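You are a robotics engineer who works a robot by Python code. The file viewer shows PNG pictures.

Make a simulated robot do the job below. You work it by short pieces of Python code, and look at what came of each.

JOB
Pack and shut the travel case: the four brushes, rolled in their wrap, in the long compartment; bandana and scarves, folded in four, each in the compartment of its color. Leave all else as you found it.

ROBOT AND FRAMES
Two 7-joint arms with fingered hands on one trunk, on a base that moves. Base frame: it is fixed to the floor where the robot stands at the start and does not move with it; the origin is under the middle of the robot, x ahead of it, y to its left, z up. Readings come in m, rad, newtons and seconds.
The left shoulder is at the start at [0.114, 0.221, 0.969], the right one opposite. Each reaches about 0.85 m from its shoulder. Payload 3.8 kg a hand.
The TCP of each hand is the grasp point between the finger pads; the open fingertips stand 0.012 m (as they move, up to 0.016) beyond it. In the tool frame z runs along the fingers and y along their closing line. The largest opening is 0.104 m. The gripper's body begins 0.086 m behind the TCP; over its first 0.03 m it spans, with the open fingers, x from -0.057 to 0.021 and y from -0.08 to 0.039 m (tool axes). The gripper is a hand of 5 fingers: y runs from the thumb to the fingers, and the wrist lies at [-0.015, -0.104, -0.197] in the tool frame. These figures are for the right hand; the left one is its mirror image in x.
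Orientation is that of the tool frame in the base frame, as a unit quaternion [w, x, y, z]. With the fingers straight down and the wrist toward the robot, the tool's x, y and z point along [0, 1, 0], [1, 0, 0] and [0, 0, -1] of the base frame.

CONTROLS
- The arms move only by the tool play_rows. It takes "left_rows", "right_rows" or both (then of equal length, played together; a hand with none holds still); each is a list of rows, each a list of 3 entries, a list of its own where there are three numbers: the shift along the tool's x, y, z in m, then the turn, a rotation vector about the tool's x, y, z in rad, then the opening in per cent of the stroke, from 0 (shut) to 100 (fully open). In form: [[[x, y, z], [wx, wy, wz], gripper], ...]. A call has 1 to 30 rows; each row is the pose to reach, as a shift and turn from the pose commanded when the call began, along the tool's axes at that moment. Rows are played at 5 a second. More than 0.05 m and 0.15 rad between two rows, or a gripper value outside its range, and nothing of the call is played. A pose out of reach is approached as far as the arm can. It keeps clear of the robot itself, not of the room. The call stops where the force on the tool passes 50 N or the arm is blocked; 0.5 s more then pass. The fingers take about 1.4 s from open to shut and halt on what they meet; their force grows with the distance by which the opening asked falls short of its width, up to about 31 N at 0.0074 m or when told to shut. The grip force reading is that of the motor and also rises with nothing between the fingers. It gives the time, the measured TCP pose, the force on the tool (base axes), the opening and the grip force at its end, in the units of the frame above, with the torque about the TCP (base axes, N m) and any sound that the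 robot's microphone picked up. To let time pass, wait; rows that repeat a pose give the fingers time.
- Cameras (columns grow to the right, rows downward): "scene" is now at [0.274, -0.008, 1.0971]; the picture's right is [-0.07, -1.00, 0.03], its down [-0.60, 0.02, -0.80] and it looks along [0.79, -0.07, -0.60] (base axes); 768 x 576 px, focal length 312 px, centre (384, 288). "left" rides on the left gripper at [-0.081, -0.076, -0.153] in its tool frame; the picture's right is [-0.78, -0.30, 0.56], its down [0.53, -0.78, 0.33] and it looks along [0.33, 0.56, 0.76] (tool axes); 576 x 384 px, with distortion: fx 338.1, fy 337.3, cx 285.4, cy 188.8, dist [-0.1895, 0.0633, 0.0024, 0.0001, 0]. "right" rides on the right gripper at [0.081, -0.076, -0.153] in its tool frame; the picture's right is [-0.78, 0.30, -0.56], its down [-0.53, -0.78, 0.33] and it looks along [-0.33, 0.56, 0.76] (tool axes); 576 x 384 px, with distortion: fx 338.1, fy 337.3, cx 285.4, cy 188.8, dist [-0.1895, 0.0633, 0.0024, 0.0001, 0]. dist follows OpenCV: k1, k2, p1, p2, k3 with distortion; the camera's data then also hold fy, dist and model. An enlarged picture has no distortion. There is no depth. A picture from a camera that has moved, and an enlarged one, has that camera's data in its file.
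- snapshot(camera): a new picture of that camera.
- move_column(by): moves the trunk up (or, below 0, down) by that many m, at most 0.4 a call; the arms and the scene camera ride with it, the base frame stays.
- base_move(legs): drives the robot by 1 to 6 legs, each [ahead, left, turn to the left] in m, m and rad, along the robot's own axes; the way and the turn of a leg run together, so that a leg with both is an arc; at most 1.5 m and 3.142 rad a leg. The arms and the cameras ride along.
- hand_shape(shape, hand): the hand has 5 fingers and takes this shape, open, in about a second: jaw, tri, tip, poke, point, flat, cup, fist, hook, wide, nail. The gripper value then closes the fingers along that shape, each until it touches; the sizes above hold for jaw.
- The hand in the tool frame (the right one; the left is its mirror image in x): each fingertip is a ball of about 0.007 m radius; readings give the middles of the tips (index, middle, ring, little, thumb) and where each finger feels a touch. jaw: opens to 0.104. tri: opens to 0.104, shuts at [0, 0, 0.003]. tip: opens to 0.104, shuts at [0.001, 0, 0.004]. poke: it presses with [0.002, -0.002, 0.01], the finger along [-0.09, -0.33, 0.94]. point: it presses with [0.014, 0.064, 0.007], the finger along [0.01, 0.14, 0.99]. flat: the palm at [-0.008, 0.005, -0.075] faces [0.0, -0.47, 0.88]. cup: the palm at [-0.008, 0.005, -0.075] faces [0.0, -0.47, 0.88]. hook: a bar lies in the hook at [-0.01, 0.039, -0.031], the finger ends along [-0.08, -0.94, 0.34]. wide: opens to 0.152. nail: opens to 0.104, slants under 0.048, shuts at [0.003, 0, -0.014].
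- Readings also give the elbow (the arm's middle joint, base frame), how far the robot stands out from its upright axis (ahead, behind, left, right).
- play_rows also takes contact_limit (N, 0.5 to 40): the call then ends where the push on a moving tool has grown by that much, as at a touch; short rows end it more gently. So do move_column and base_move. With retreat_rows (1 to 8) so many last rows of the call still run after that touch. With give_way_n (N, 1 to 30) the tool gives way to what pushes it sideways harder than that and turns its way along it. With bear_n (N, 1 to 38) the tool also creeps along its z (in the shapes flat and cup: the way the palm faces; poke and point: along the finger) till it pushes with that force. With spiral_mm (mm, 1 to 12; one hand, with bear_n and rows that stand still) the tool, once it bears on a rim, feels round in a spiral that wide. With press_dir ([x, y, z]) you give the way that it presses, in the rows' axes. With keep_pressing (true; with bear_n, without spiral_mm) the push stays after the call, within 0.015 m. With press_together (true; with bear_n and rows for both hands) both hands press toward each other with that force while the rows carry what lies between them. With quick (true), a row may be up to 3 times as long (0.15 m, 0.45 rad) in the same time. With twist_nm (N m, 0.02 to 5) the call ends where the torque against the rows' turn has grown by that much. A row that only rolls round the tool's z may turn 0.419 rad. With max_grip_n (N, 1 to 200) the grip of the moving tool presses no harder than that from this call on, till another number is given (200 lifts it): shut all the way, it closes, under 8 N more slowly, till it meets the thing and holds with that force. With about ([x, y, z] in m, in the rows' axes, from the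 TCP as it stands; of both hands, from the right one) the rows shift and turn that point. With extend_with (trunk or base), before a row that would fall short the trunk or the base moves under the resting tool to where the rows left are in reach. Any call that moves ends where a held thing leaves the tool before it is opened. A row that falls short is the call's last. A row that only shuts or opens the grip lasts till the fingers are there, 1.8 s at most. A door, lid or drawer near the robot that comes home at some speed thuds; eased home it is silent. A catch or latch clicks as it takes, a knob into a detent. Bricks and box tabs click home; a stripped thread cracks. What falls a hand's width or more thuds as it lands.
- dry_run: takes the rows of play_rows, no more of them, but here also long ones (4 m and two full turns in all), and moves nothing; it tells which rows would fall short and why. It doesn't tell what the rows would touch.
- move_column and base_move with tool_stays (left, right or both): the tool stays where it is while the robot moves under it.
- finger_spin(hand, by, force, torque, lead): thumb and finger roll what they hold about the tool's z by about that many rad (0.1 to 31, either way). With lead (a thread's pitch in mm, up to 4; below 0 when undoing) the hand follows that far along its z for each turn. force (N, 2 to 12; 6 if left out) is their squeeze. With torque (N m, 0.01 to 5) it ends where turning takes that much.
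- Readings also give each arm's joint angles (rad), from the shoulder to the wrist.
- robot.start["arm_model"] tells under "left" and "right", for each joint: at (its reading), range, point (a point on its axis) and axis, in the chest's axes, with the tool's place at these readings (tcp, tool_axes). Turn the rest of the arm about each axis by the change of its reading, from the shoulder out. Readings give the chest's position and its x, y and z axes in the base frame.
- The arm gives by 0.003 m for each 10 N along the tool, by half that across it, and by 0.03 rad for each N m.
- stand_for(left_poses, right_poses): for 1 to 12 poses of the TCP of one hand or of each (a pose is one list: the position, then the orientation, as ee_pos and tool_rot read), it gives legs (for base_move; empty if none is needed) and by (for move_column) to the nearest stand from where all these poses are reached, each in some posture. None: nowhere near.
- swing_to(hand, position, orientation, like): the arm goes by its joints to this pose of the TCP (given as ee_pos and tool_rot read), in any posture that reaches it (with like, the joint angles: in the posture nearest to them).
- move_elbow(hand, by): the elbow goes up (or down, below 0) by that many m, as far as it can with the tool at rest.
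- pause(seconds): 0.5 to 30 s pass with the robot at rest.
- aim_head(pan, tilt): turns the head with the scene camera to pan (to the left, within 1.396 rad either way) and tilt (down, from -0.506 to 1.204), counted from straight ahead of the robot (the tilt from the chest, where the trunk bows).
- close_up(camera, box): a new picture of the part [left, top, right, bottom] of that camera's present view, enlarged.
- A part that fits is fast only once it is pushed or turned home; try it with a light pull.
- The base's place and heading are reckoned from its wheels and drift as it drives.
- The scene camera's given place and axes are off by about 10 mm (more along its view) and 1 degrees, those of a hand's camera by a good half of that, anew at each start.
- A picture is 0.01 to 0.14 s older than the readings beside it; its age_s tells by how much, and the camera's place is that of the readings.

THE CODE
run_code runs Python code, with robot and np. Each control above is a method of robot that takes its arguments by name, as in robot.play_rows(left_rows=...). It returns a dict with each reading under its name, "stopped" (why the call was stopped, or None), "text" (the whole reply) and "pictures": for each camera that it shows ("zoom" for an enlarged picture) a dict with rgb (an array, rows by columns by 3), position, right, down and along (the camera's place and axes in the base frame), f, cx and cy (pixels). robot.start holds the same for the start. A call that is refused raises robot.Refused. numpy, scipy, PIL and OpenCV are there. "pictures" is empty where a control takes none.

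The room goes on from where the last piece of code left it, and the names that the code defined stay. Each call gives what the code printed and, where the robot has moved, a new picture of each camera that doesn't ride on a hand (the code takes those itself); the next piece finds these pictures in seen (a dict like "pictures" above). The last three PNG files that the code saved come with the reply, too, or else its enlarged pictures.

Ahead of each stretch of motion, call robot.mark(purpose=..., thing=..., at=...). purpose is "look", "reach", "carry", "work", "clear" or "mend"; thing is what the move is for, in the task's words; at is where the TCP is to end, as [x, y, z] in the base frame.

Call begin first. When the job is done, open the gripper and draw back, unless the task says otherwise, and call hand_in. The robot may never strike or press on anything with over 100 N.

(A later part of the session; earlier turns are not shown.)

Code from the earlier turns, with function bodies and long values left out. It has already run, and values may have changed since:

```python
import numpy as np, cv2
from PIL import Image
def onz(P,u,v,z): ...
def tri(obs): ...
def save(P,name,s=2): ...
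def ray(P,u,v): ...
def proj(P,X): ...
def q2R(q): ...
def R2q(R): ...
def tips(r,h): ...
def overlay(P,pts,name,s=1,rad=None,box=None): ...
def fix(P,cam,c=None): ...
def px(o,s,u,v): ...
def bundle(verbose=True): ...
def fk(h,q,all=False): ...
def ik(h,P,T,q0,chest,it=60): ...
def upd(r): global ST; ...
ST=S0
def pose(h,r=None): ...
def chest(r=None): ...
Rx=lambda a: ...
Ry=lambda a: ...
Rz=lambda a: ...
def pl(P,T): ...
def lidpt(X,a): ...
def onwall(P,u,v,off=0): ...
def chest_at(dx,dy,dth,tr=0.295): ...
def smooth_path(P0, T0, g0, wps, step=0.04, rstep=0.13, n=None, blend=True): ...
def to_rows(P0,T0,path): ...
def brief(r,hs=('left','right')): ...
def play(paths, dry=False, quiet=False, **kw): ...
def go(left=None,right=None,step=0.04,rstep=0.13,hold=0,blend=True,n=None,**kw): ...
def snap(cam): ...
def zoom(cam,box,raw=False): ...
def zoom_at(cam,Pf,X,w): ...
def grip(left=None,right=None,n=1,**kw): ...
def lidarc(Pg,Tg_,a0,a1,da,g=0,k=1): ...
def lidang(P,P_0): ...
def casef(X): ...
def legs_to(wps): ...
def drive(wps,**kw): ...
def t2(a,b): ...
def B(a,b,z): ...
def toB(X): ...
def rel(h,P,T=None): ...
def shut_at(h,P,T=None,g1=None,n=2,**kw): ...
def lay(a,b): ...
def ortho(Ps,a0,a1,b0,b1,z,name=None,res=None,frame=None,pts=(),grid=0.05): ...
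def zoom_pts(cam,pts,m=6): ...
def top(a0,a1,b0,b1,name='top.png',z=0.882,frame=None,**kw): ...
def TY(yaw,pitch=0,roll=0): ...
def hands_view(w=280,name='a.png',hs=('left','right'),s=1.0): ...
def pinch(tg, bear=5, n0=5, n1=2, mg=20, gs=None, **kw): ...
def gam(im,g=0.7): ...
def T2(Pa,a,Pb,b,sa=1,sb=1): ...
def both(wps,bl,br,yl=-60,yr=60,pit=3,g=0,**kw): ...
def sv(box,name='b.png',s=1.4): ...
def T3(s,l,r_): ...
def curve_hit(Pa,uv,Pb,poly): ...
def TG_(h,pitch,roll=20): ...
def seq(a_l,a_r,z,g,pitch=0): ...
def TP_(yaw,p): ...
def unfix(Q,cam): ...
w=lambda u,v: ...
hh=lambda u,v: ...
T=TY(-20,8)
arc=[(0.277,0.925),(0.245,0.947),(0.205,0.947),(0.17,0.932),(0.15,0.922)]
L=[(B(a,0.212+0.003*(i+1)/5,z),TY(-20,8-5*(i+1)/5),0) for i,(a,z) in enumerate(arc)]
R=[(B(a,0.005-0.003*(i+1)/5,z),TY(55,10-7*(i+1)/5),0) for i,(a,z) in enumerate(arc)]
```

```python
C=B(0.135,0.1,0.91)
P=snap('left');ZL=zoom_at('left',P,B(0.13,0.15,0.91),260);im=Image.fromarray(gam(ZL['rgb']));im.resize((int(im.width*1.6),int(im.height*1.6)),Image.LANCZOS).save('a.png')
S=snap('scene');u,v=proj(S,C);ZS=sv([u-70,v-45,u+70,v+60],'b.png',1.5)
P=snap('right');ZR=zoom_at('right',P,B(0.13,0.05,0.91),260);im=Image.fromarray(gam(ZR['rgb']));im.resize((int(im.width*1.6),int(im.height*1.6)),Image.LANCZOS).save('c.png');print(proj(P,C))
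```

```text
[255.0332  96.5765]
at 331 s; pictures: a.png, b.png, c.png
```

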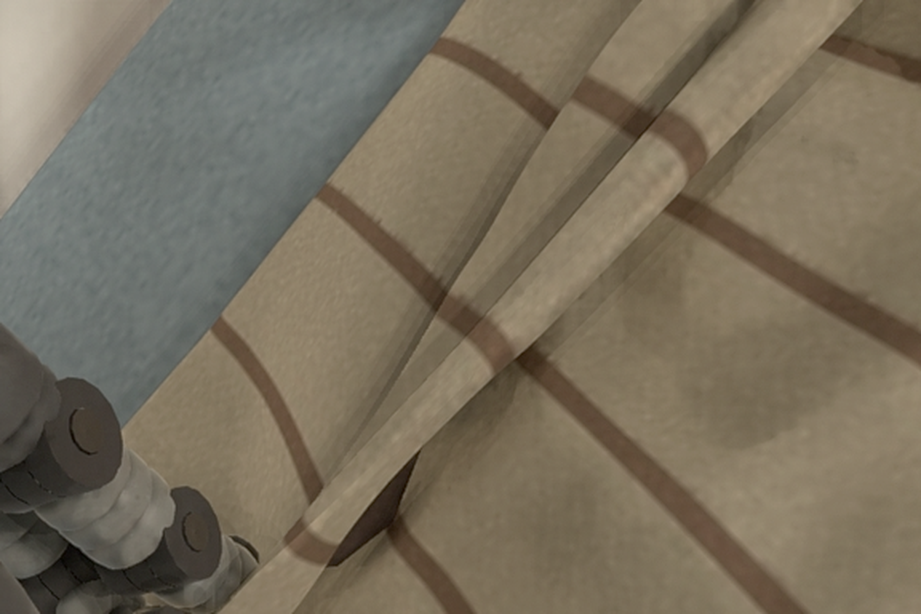

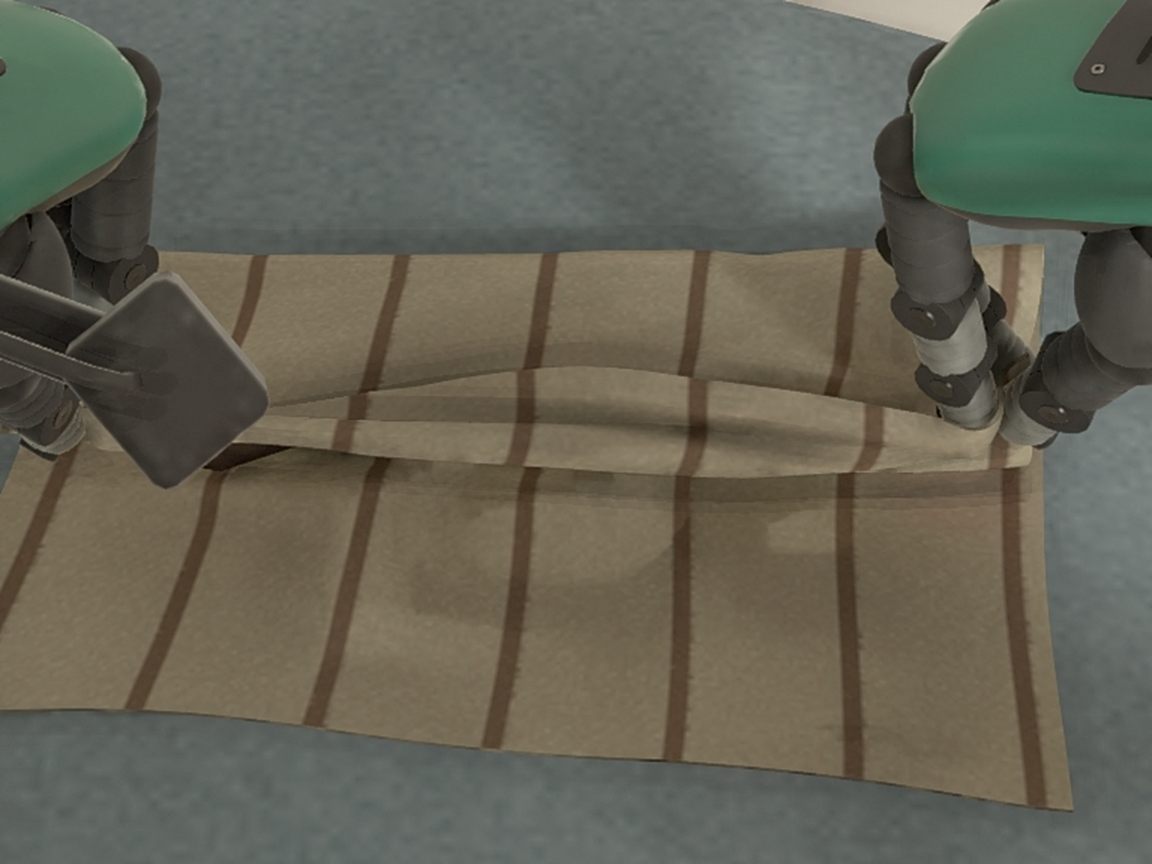

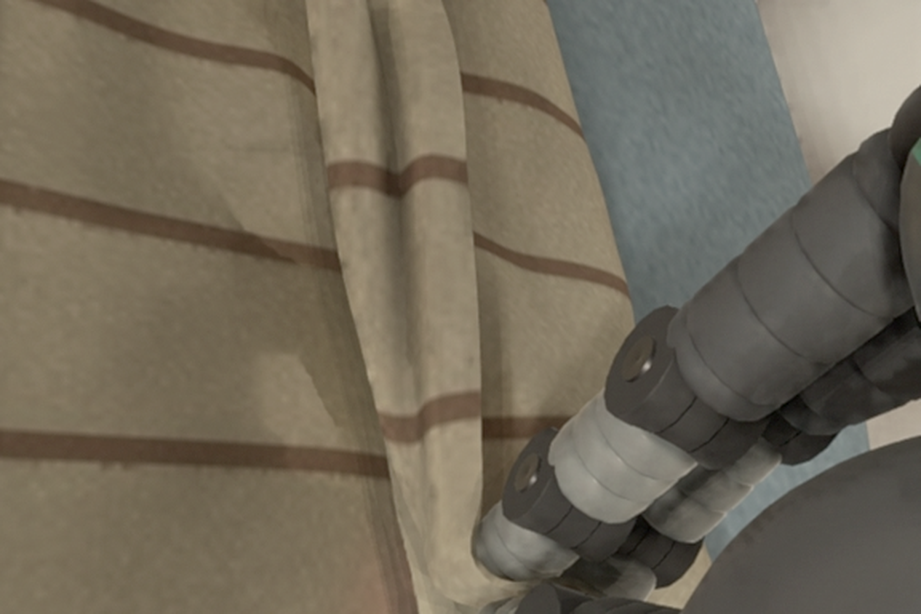

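```python
robot.mark(purpose='work',thing='wrap',at=B(0.121,0.219,0.898).tolist())
TL=TY(-20,10);TR=TY(55,10)
PL=B(0.121,0.219,0.898);PR=B(0.126,0.004,0.898)
r=go(left=[(PL,TL,0)],right=[(PR,TR,0)],step=0.009)
H=hands_view(w=380,name='b.png')
Z=top(-0.05,0.37,-0.08,0.32)
```

```text
t 332.5 stopped: None 
  left [0.7457, 0.8946, 0.8966] F [0.7, -2.3, 0.8] w 0.0 gf 15.0 q [0.705, 0.801, -0.946, 1.998, 0.433, -1.072, 0.689] el [0.3841, 1.1666, 1.0515] []
  right [0.7671, 0.6818, 0.8975] F [0.3, 2.4, 0.6] w 0.0001 gf 14.9 q [0.513, 0.59, -0.545, 1.845, 0.873, -1.129, -0.372] el [0.4453, 0.3813, 1.0038] []
  NOTE: left joints allow a turn about the tool's z of: [3.491, -1.745] | right joints allow a turn about the tool's z of: [2.443, -2.967]
at 334 s; pictures: scene, b.png, top.png
```

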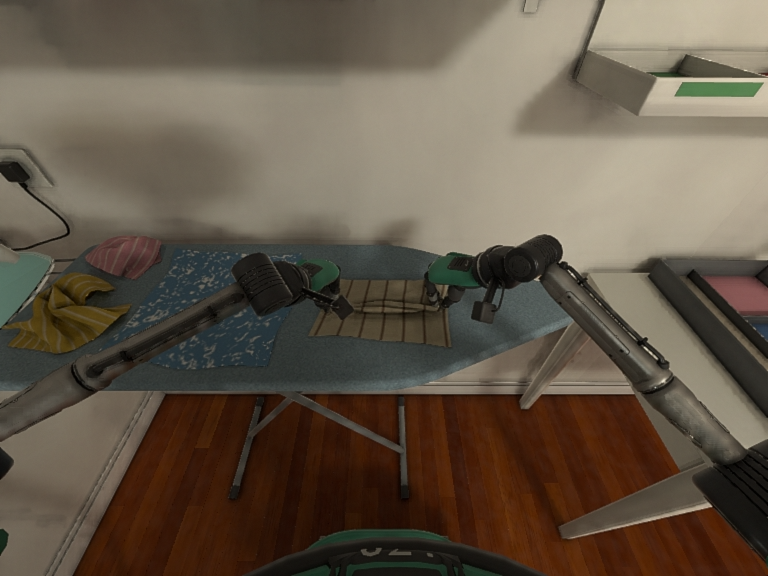

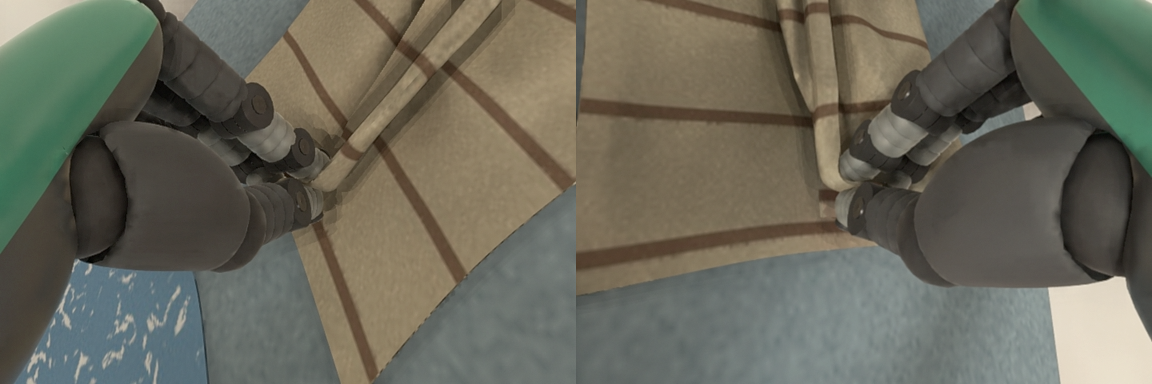

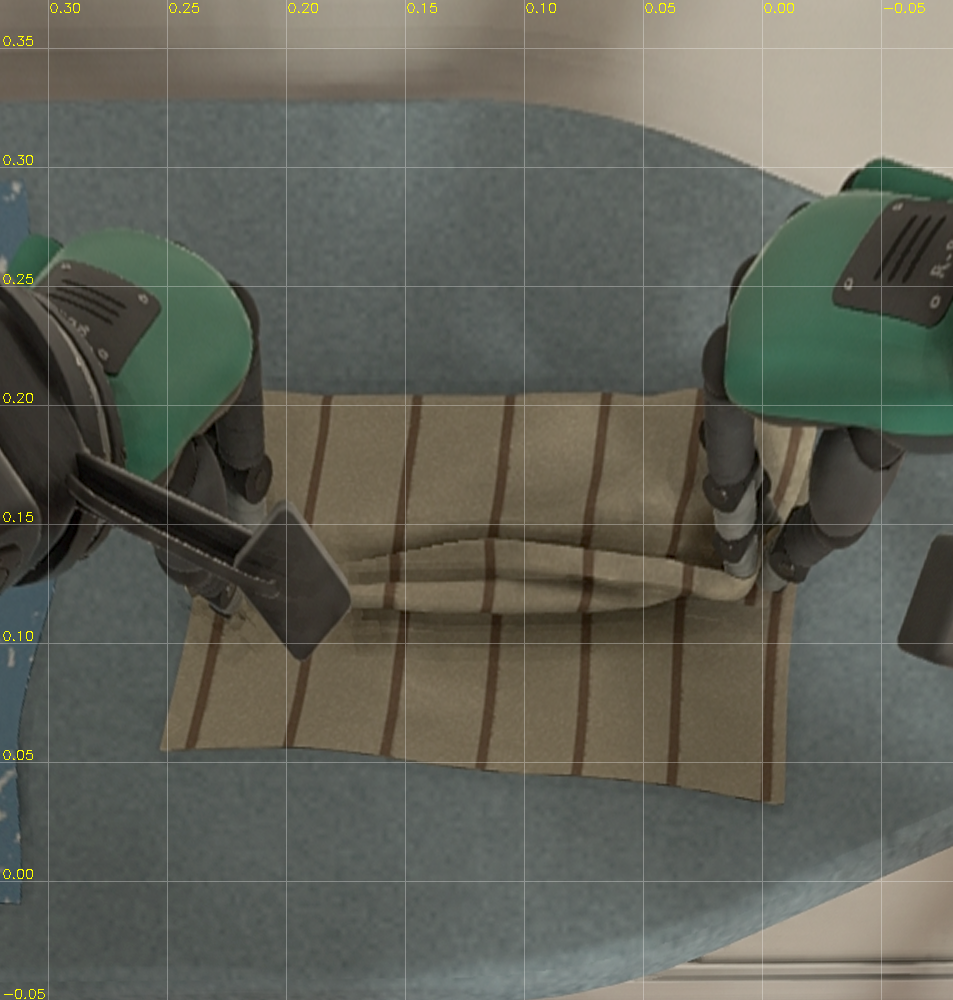

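```python
robot.mark(purpose='clear',thing='wrap',at=B(0.105,0.222,0.94).tolist())
PL2=PL-0.010*TL[:,1]+np.array([0,0,0.001]);PR2=PR-0.010*TR[:,1]+np.array([0,0,0.001])
r=play({'left':[(PL,TL,6),(PL-0.004*TL[:,1],TL,14),(PL2,TL,24),(PL2,TL,26),(PL2+[0,0,0.008],TL,26),(PL2+[0,0,0.022],TL,26),(PL2+[0,0,0.04],TL,26),(PL2+[0,0,0.05],TL,26)],
        'right':[(PR,TR,6),(PR-0.004*TR[:,1],TR,14),(PR2,TR,24),(PR2,TR,26),(PR2+[0,0,0.008],TR,26),(PR2+[0,0,0.022],TR,26),(PR2+[0,0,0.04],TR,26),(PR2+[0,0,0.05],TR,26)]})
H=hands_view(w=420,name='a.png')
S=snap('scene');u,v=proj(S,B(0.135,0.11,0.89));ZS=sv([u-80,v-55,u+80,v+65],'b.png',1.5)
Z=top(-0.05,0.37,-0.08,0.32)
```

```text
t 336.4 stopped: None 
  left [0.7354, 0.8985, 0.9464] F [-0.2, -0.9, 0.3] w 0.0285 gf 0.0 q [0.768, 0.852, -0.908, 2.105, 0.534, -1.168, 0.695] el [0.3865, 1.1769, 1.0721] []
  right [0.7647, 0.6717, 0.9475] F [0.0, 0.0, 0.3] w 0.0269 gf 0.0 q [0.572, 0.627, -0.501, 1.918, 0.939, -1.239, -0.33] el [0.4571, 0.3739, 1.0212] []
  NOTE: left joints allow a turn about the tool's z of: [3.665, -1.222] | right joints allow a turn about the tool's z of: [2.269, -2.967]
at 336 s; pictures: scene, a.png, b.png, top.png
```

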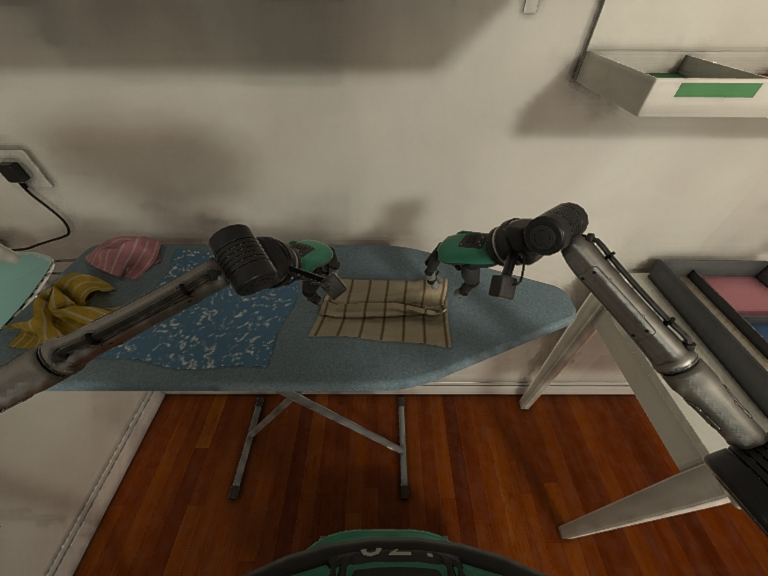

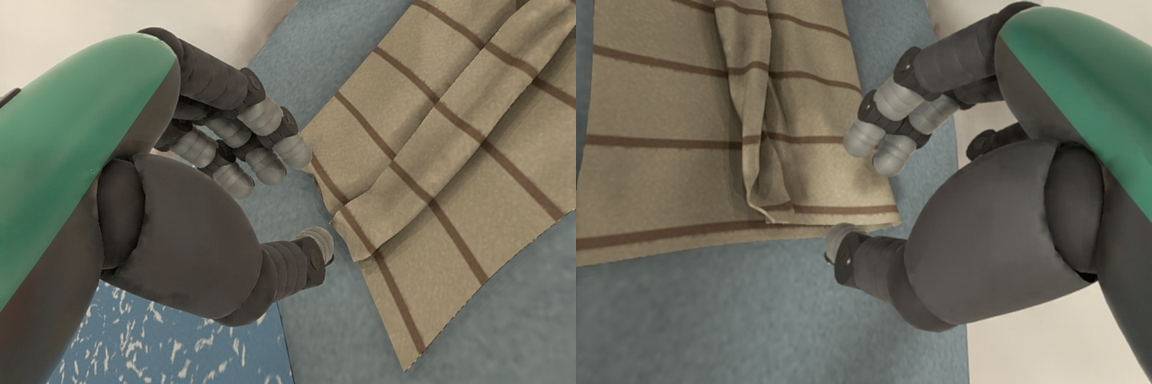

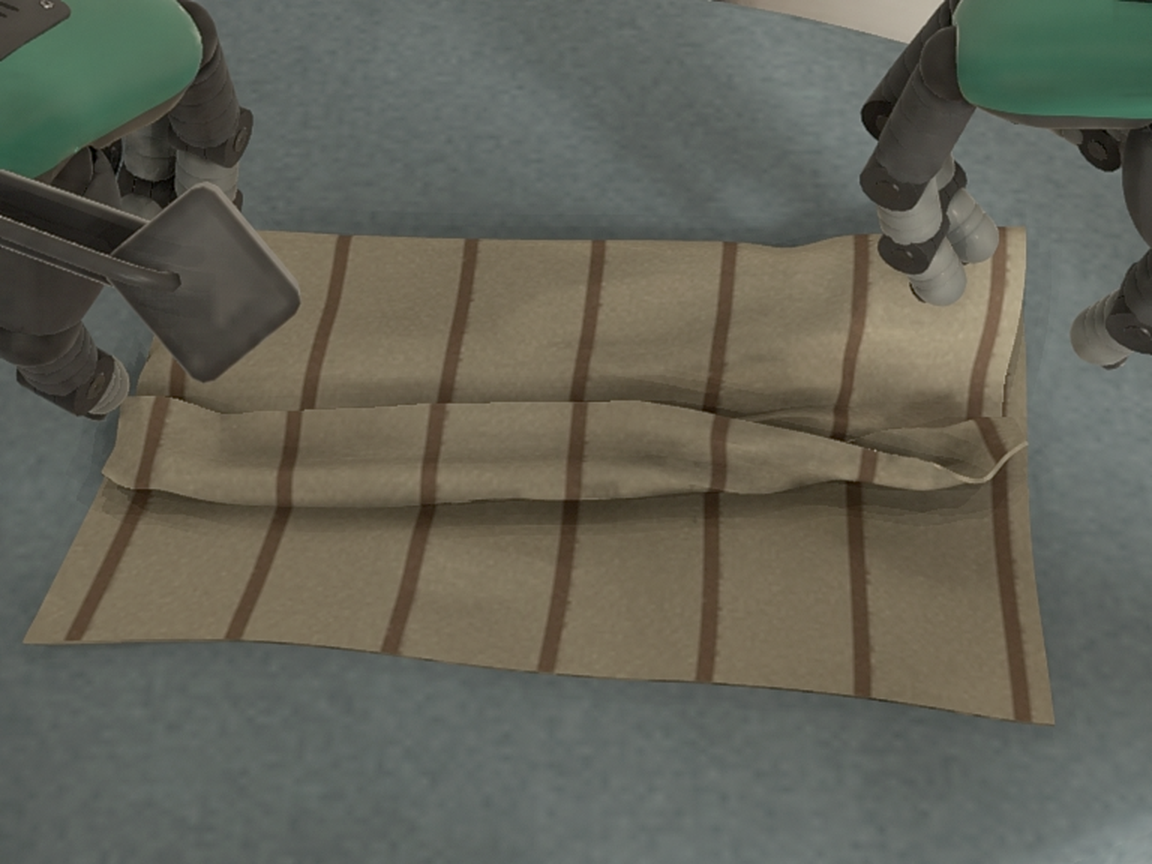

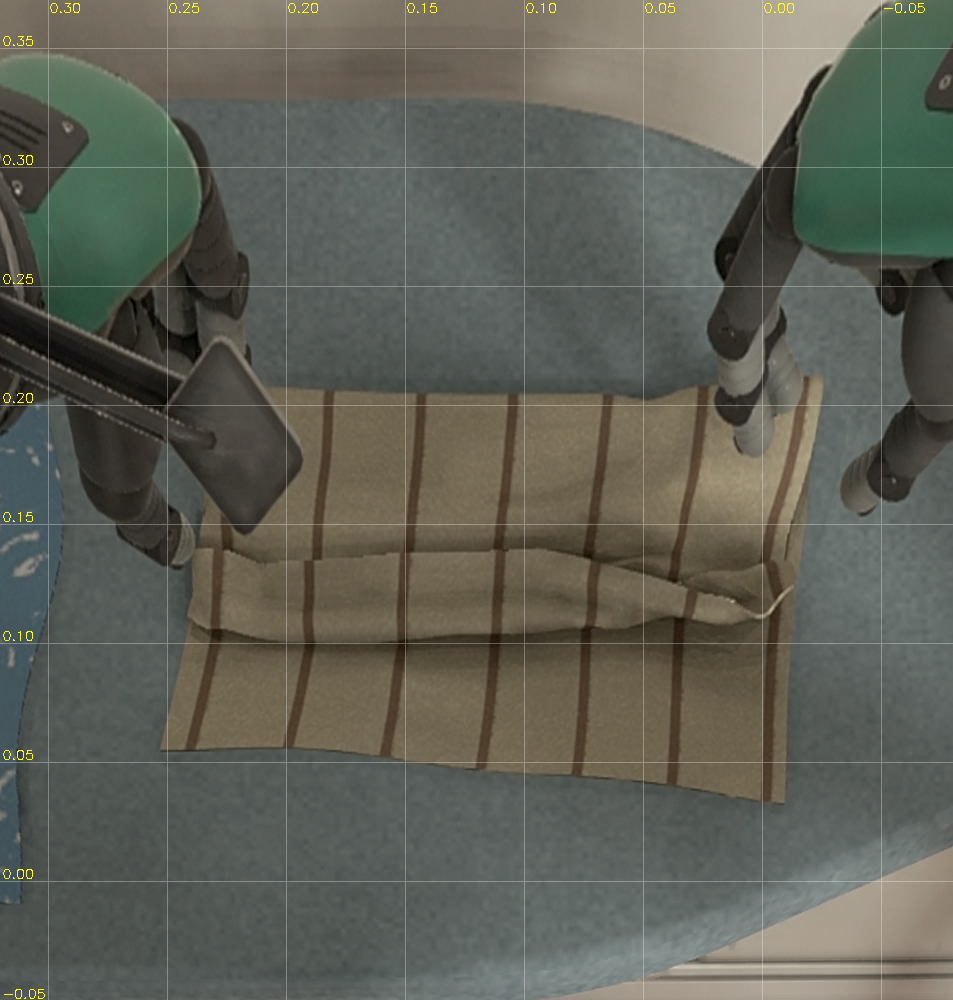

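```python
def big(cam,X,w,name,s=1.6):
    P=snap(cam);Z=zoom_at(cam,P,X,w);im=Image.fromarray(gam(Z['rgb']));im.resize((int(im.width*s),int(im.height*s)),Image.LANCZOS).save(name);return Z
ZL=big('left',B(0.115,0.19,0.895),200,'a.png')
ZR=big('right',B(0.115,0.03,0.895),200,'c.png')
```

```text
at 336 s; pictures: a.png, c.png
```

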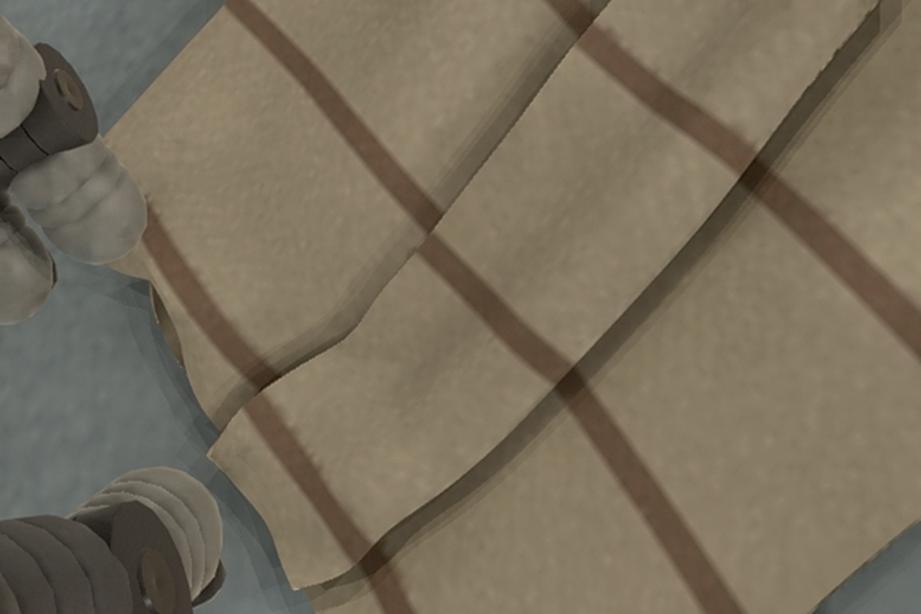

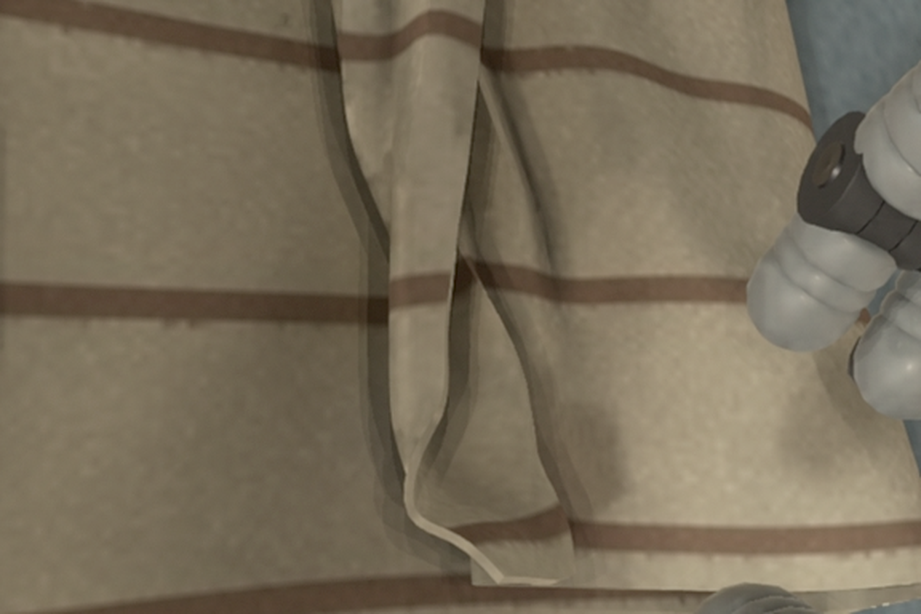

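```python
for n,a,b in [('L corner',(209,456),(128,398)),('L edge s1',(253,397),(163,399)),('L edge s2',(425,240),(294,412)),('L edge s3',(577,44),(438,405)),('L crest s1',(368,556),(142,489)),('L crest s2',(565,375),(284,505))]:
    print(n,T2(ZL,a,ZS,b,1.6,1.5))
for n,a,b in [('R corner',(497,580),(1028,444)),('R edge s7',(452,540),(1000,462)),('R edge s6',(452,287),(869,450)),('R edge s5',(480,38),(719,418)),('R inner s7',(560,520),(985,420))]:
    print(n,T2(ZR,a,ZS,b,1.6,1.5))
```

```text
L corner (array([0.1294, 0.2347, 0.8919]), [array([-1.8,  0.1]), array([0.8, 0.8])])
L edge s1 (array([0.1424, 0.2281, 0.8766]), [array([-3.7,  1.1]), array([2.1, 1.4])])
L edge s2 (array([0.1157, 0.1857, 0.9037]), [array([-0.9,  5.1]), array([ 2.5, -1.4])])
L edge s3 (array([0.1256, 0.1488, 0.8948]), [array([-0.2, -0.4]), array([-0.1,  0.2])])
L crest s1 (array([0.0997, 0.2262, 0.8883]), [array([-5.2,  2.5]), array([3.1, 1.3])])
L crest s2 (array([0.0933, 0.1872, 0.8912]), [array([-2.2,  4.7]), array([ 2.8, -0.7])])
R corner (array([ 0.1037, -0.0089,  0.9059]), [array([ 0.7, -0.5]), array([0.2, 0.4])])
R edge s7 (array([ 0.1027, -0.0025,  0.8993]), [array([ 1.9, -1.5]), array([0.6, 1. ])])
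R edge s6 (array([0.1097, 0.0318, 0.8962]), [array([-0.1,  0. ]), array([-0. , -0.1])])
R edge s5 (array([0.1219, 0.0716, 0.8948]), [array([-0.1,  0. ]), array([-0. , -0.1])])
R inner s7 (array([ 0.1231, -0.0015,  0.8935]), [array([ 0.1, -0.1]), array([0. , 0.1])])
at 336 s; pictures: none, as the robot has not moved
```

```python
robot.mark(purpose='mend',thing='wrap',at=B(0.113,0.222,0.896).tolist())
TL=TY(0,6);TR=TY(22,6)
PL=B(0.113,0.222,0.8962);PR=B(0.112,0.003,0.8962)
L=[(PL+[0,0,0.03],TL,36),(PL,TL,36)];R=[(PR+[0,0,0.03],TR,36),(PR,TR,36)]
go(left=L,right=R,step=0.02,dry=True)
r=go(left=L,right=R,step=0.02)
H=hands_view(w=220,name='b.png')
r=grip(left=0,right=0,n=3,max_grip_n=15)
H=hands_view(w=220,name='a.png')
Z=top(-0.05,0.37,-0.08,0.32)
```

```text
every row is in reach
left fingertips at the last pose, as now bent (base frame): [[0.756, 0.892, 0.896], [0.756, 0.909, 0.896], [0.754, 0.925, 0.9], [0.753, 0.941, 0.912], [0.714, 0.895, 0.892]]
right fingertips at the last pose, as now bent (base frame): [[0.769, 0.697, 0.894], [0.777, 0.682, 0.895], [0.753, 0.653, 0.952], [0.757, 0.643, 0.959], [0.736, 0.67, 0.892]]
t 338.4 stopped: None 
  left [0.7354, 0.8976, 0.8974] F [-0.2, -0.6, -0.3] w 0.0377 gf 0.1 q [0.689, 0.707, -0.941, 2.016, 0.283, -1.351, 1.016] el [0.3932, 1.1451, 1.0379] []
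  right [0.7541, 0.6778, 0.8944] F [-0.7, -0.6, -0.7] w 0.0367 gf 0.0 q [0.4, 0.515, -0.539, 1.997, 0.391, -1.26, 0.314] el [0.4193, 0.3992, 0.9808] []
  NOTE: left joints allow a turn about the tool's z of: [3.84, -1.047] | right joints allow a turn about the tool's z of: [1.745, -3.491]
t 340.6 stopped: None 
  left [0.7355, 0.8976, 0.8978] F [1.3, 0.6, 0.8] w 0.0002 gf 15.1 q [0.689, 0.707, -0.939, 2.018, 0.284, -1.351, 1.016] el [0.3943, 1.1449, 1.0381] []
  right [0.7542, 0.6778, 0.8947] F [-1.1, 1.0, 0.8] w 0.0 gf 14.7 q [0.4, 0.515, -0.539, 1.997, 0.391, -1.26, 0.314] el [0.4193, 0.3992, 0.9808] []
  NOTE: left joints allow a turn about the tool's z of: [3.84, -1.047] | right joints allow a turn about the tool's z of: [1.745, -3.491]
at 344 s; pictures: scene, b.png, a.png, top.png
```

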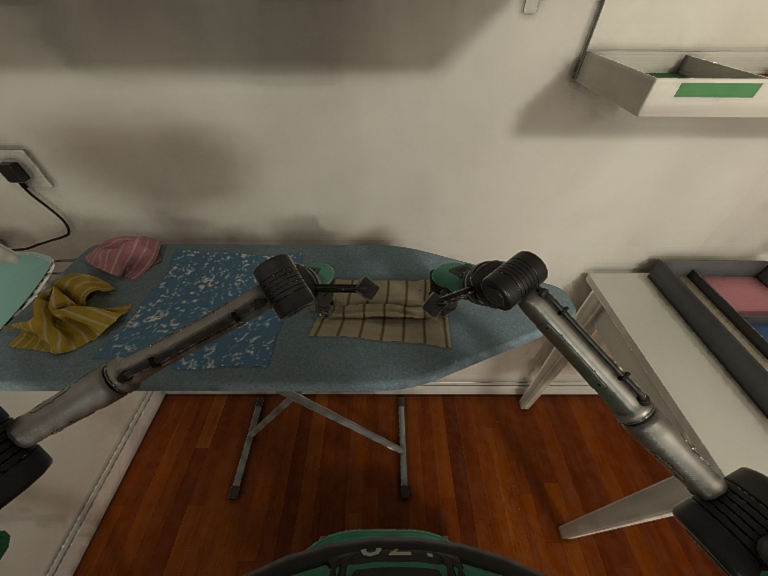

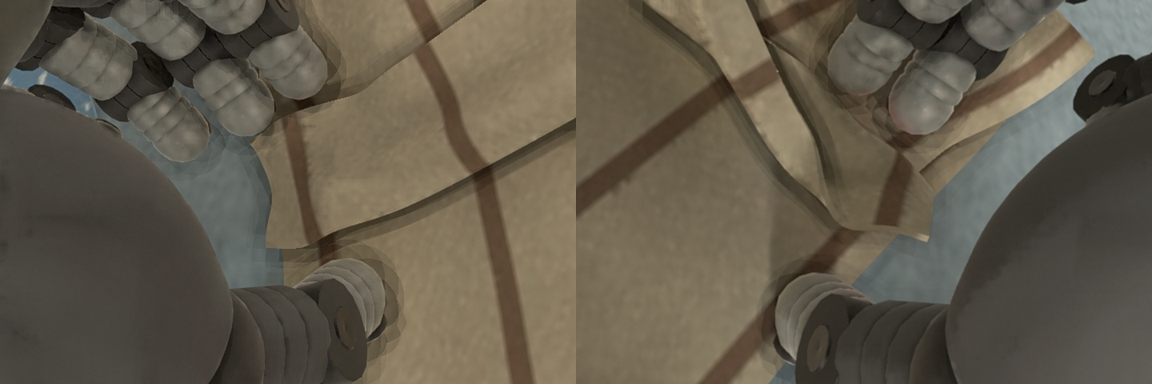

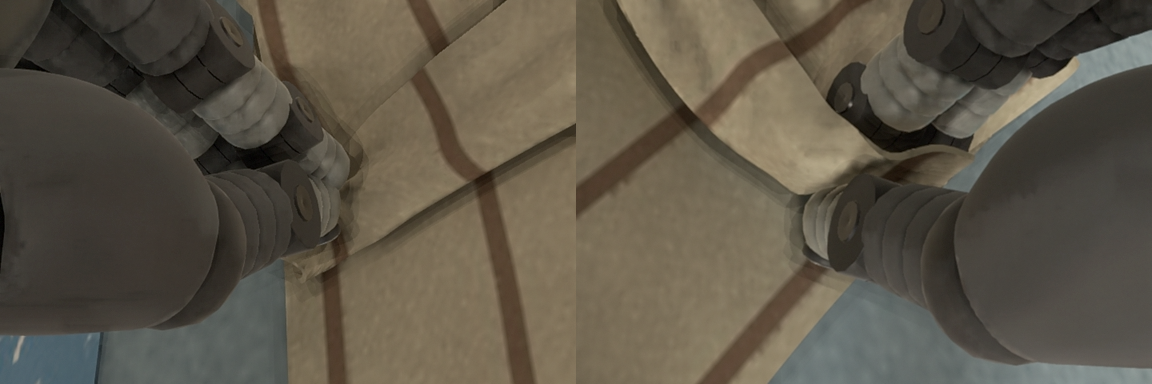

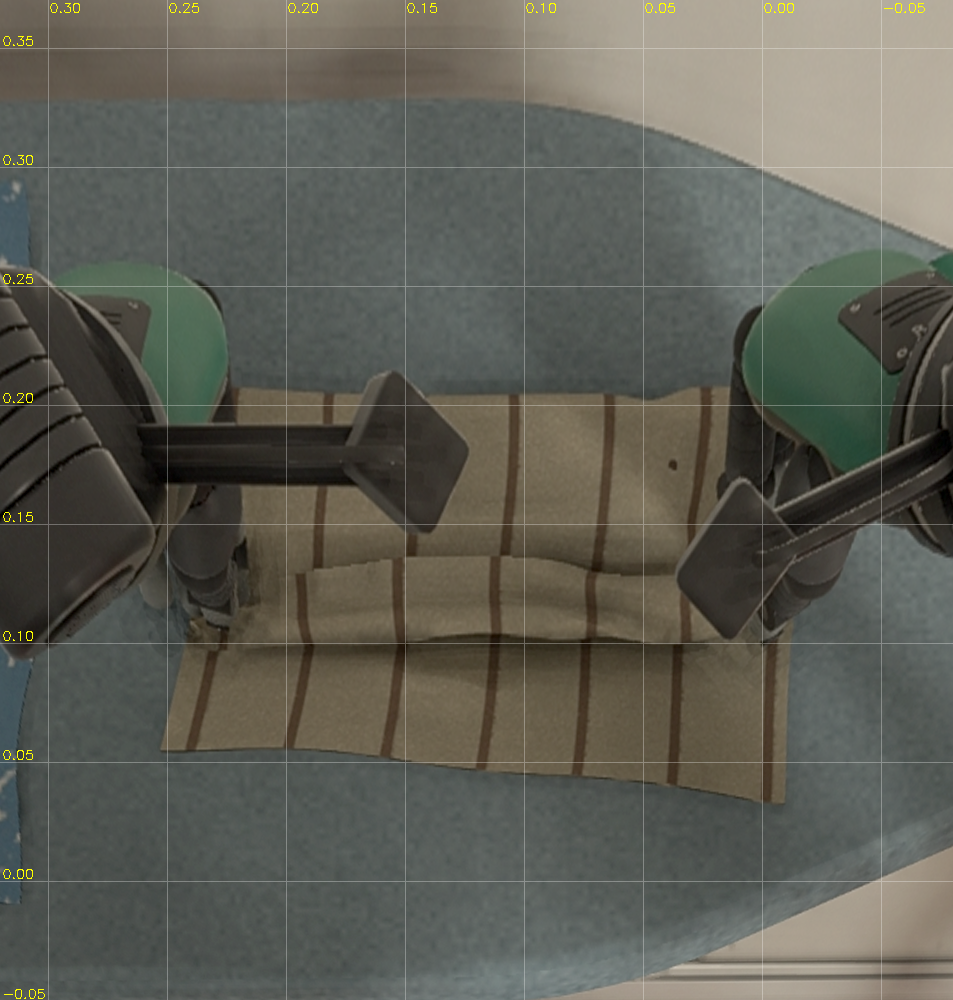

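```python
ZL=big('left',pose('left')[0],110,'a.png')
S=snap('scene');u,v=proj(S,pose('left')[0]);ZS=sv([u-28,v-22,u+28,v+20],'b.png',1.3)
print(ST['left_touch'],ST.get('right_touch'),[toB(t).round(4) for t in tips(ST,'left')])
```

```text
Traceback (most recent call last):
  File "code113", line 3, in <module>
    print(ST['left_touch'],ST.get('right_touch'),[toB(t).round(4) for t in tips(ST,'left')])
          ~~^^^^^^^^^^^^^^
KeyError: 'left_touch'
at 349 s; pictures: a.png, b.png
```

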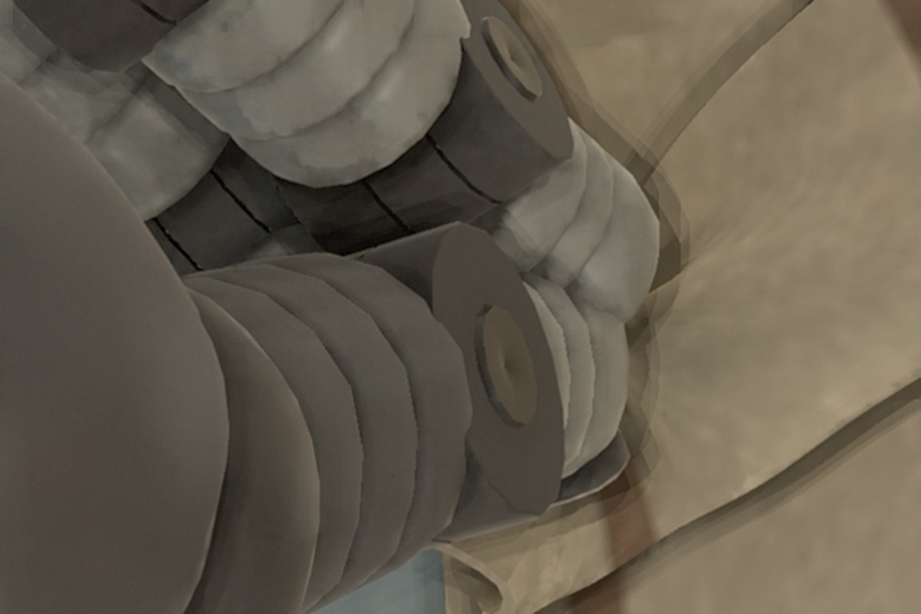

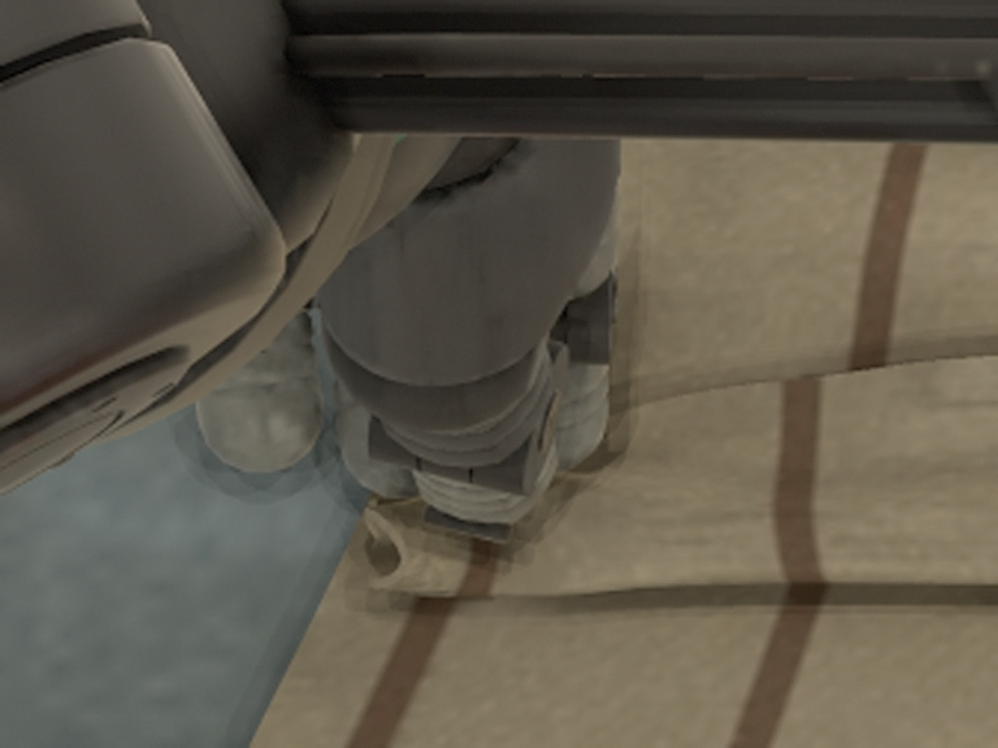

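```python
robot.mark(purpose='mend',thing='wrap',at=B(0.112,0.221,0.893).tolist())
TL=TY(0,3);PL=B(0.112,0.221,0.8945)
r=play({'left':[(PL+[0,0,0.012],TL,3),(PL+[0,0,0.016],TL,18),(PL+[0,0,0.016],TL,32),(PL+[0,0,0.013],TL,40),(PL+[0,0,0.006],TL,40),(PL+[0,0,0.001],TL,40)]})
r=pinch({'left':None},bear=2,n0=3,n1=3,mg=15)
ZL=big('left',pose('left')[0],160,'a.png')
S=snap('scene');u,v=proj(S,pose('left')[0]);ZS=sv([u-28,v-22,u+28,v+20],'b.png',1.3)
```

```text
t 351.2 stopped: None 
  left [0.7356, 0.895, 0.8951] F [0.1, -1.3, 0.1] w 0.0416 gf 0.1 q [0.726, 0.695, -0.946, 1.984, 0.358, -1.375, 0.997] el [0.4025, 1.144, 1.0397] []
  NOTE: left joints allow a turn about the tool's z of: [3.665, -1.92]
t 353.9 stopped: None 
  left [0.7355, 0.8947, 0.8927] F [1.0, -0.6, 3.6] w 0.0 gf 0.1 q [0.723, 0.693, -0.948, 1.979, 0.353, -1.368, 0.997] el [0.4008, 1.1416, 1.0397] []
  NOTE: left joints allow a turn about the tool's z of: [3.665, -1.92]
at 356 s; pictures: scene, a.png, b.png
```

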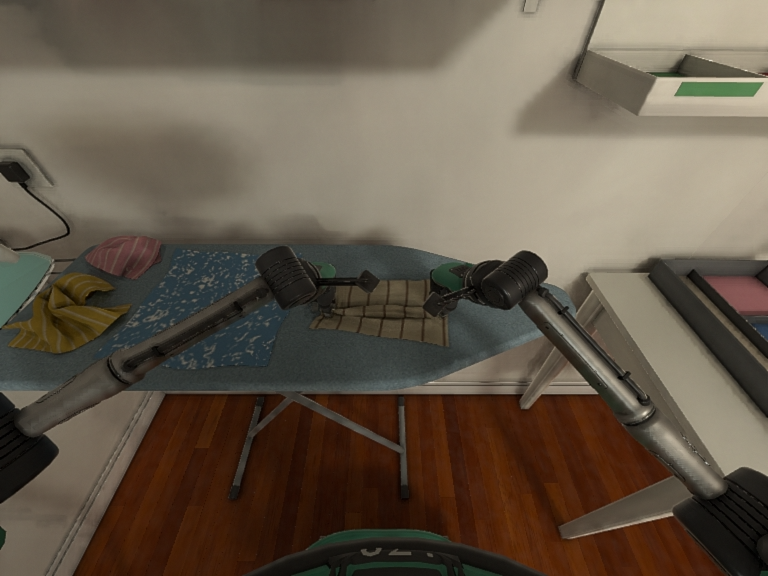

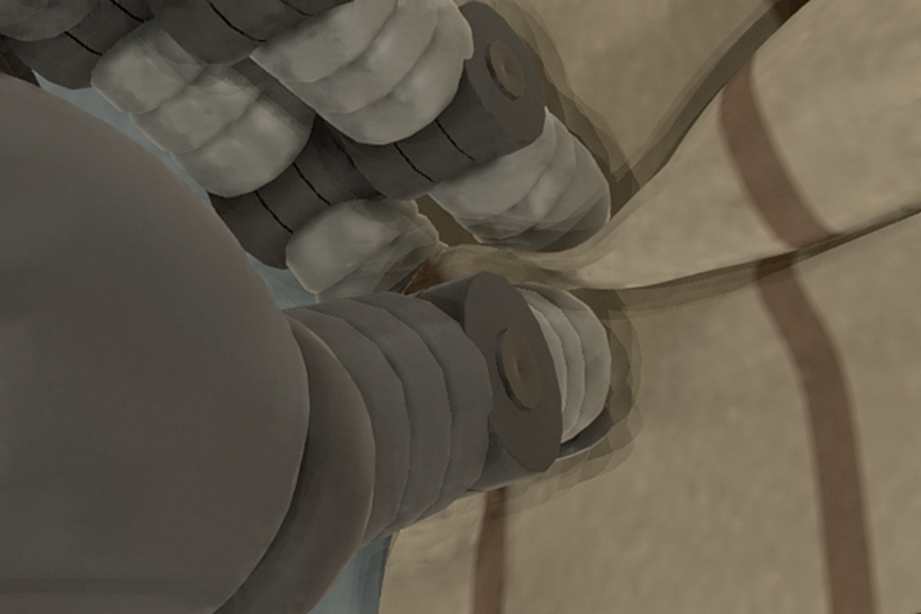

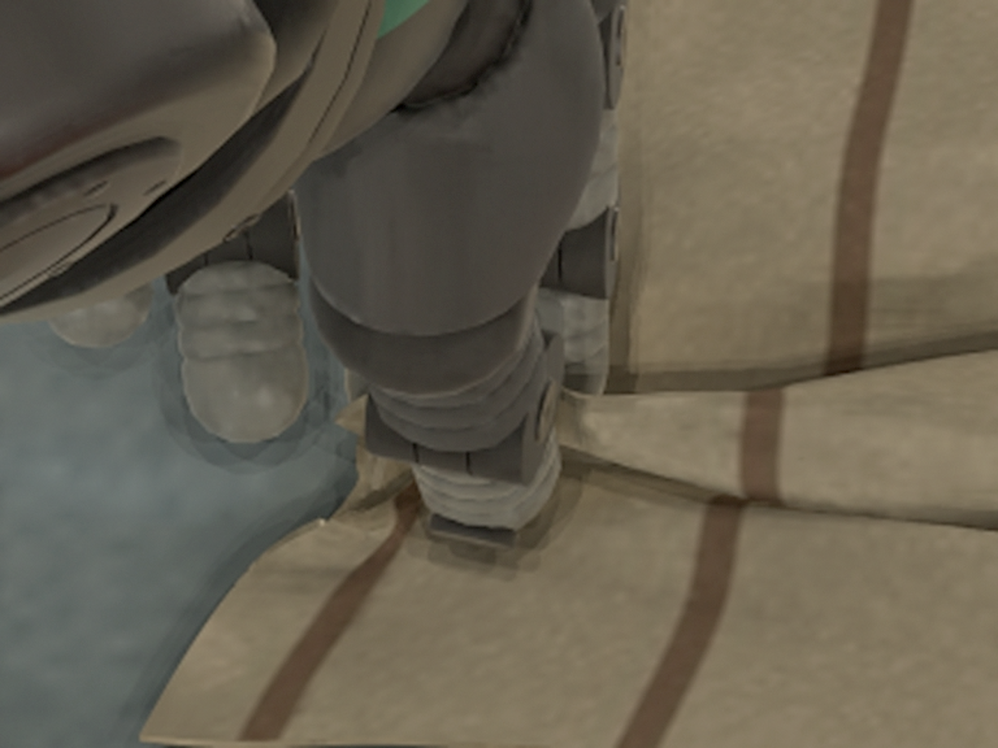

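```python
robot.mark(purpose='mend',thing='wrap',at=B(0.12,0.22,0.925).tolist())
r=go(left=[(B(0.117,0.220,0.925),TY(0,4),0)],right=[(B(0.117,0.003,0.925),TY(22,6),0)],step=0.01,max_grip_n=15)
H=hands_view(w=300,name='a.png')
Z=top(-0.05,0.37,-0.08,0.32)
```

```text
t 358.1 stopped: None 
  left [0.7407, 0.8961, 0.9244] F [0.9, -0.7, -0.8] w 0.0 gf 14.7 q [0.763, 0.689, -0.915, 2.009, 0.387, -1.422, 0.977] el [0.4078, 1.1405, 1.0472] []
  right [0.7602, 0.6799, 0.9262] F [-0.6, 0.3, -0.1] w 0.0 gf 14.5 q [0.459, 0.499, -0.527, 2.019, 0.408, -1.339, 0.323] el [0.4333, 0.4061, 0.9838] []
  NOTE: left joints allow a turn about the tool's z of: [3.84, -0.873] | right joints allow a turn about the tool's z of: [1.571, -3.491]
at 361 s; pictures: scene, a.png, top.png
```

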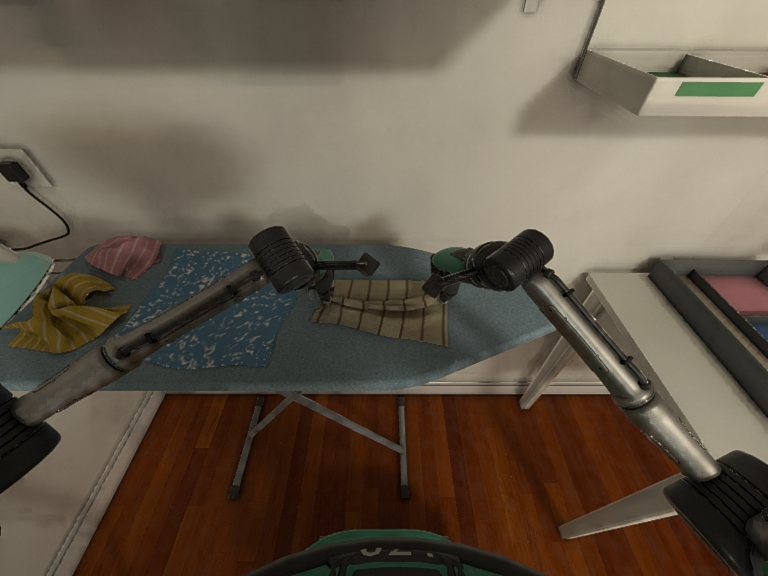

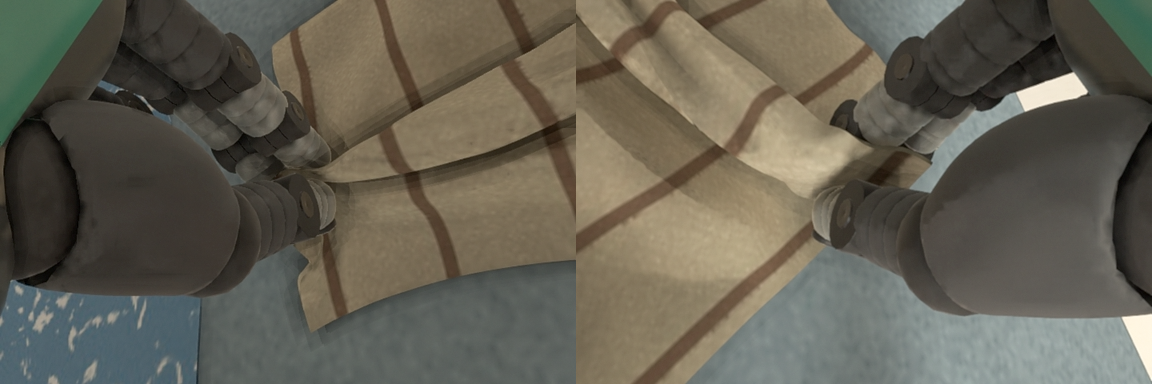

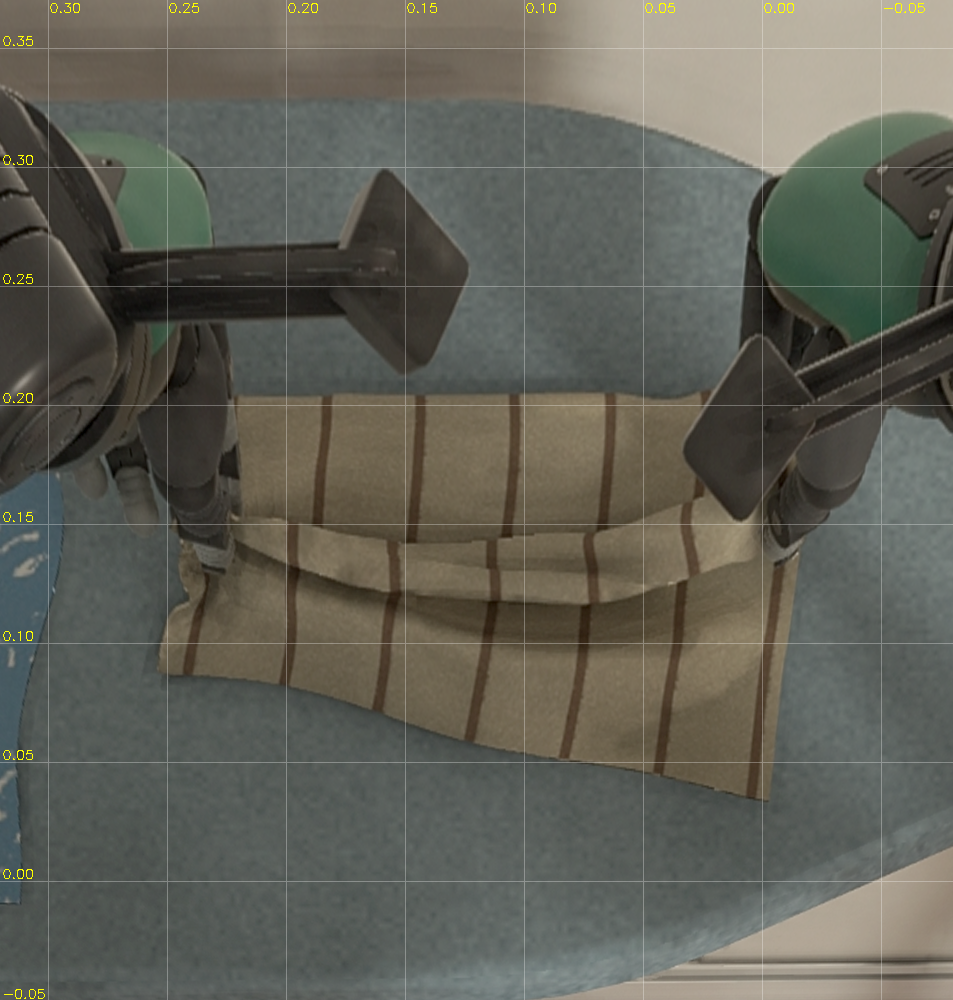

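```python
ZL=big('left',B(0.10,0.21,0.905),190,'a.png')
S=snap('scene');u,v=proj(S,B(0.10,0.21,0.905));ZS=sv([u-34,v-26,u+34,v+26],'b.png',1.3)
ZR=big('right',B(0.10,0.03,0.905),260,'c.png')
```

```text
at 367 s; pictures: a.png, b.png, c.png
```

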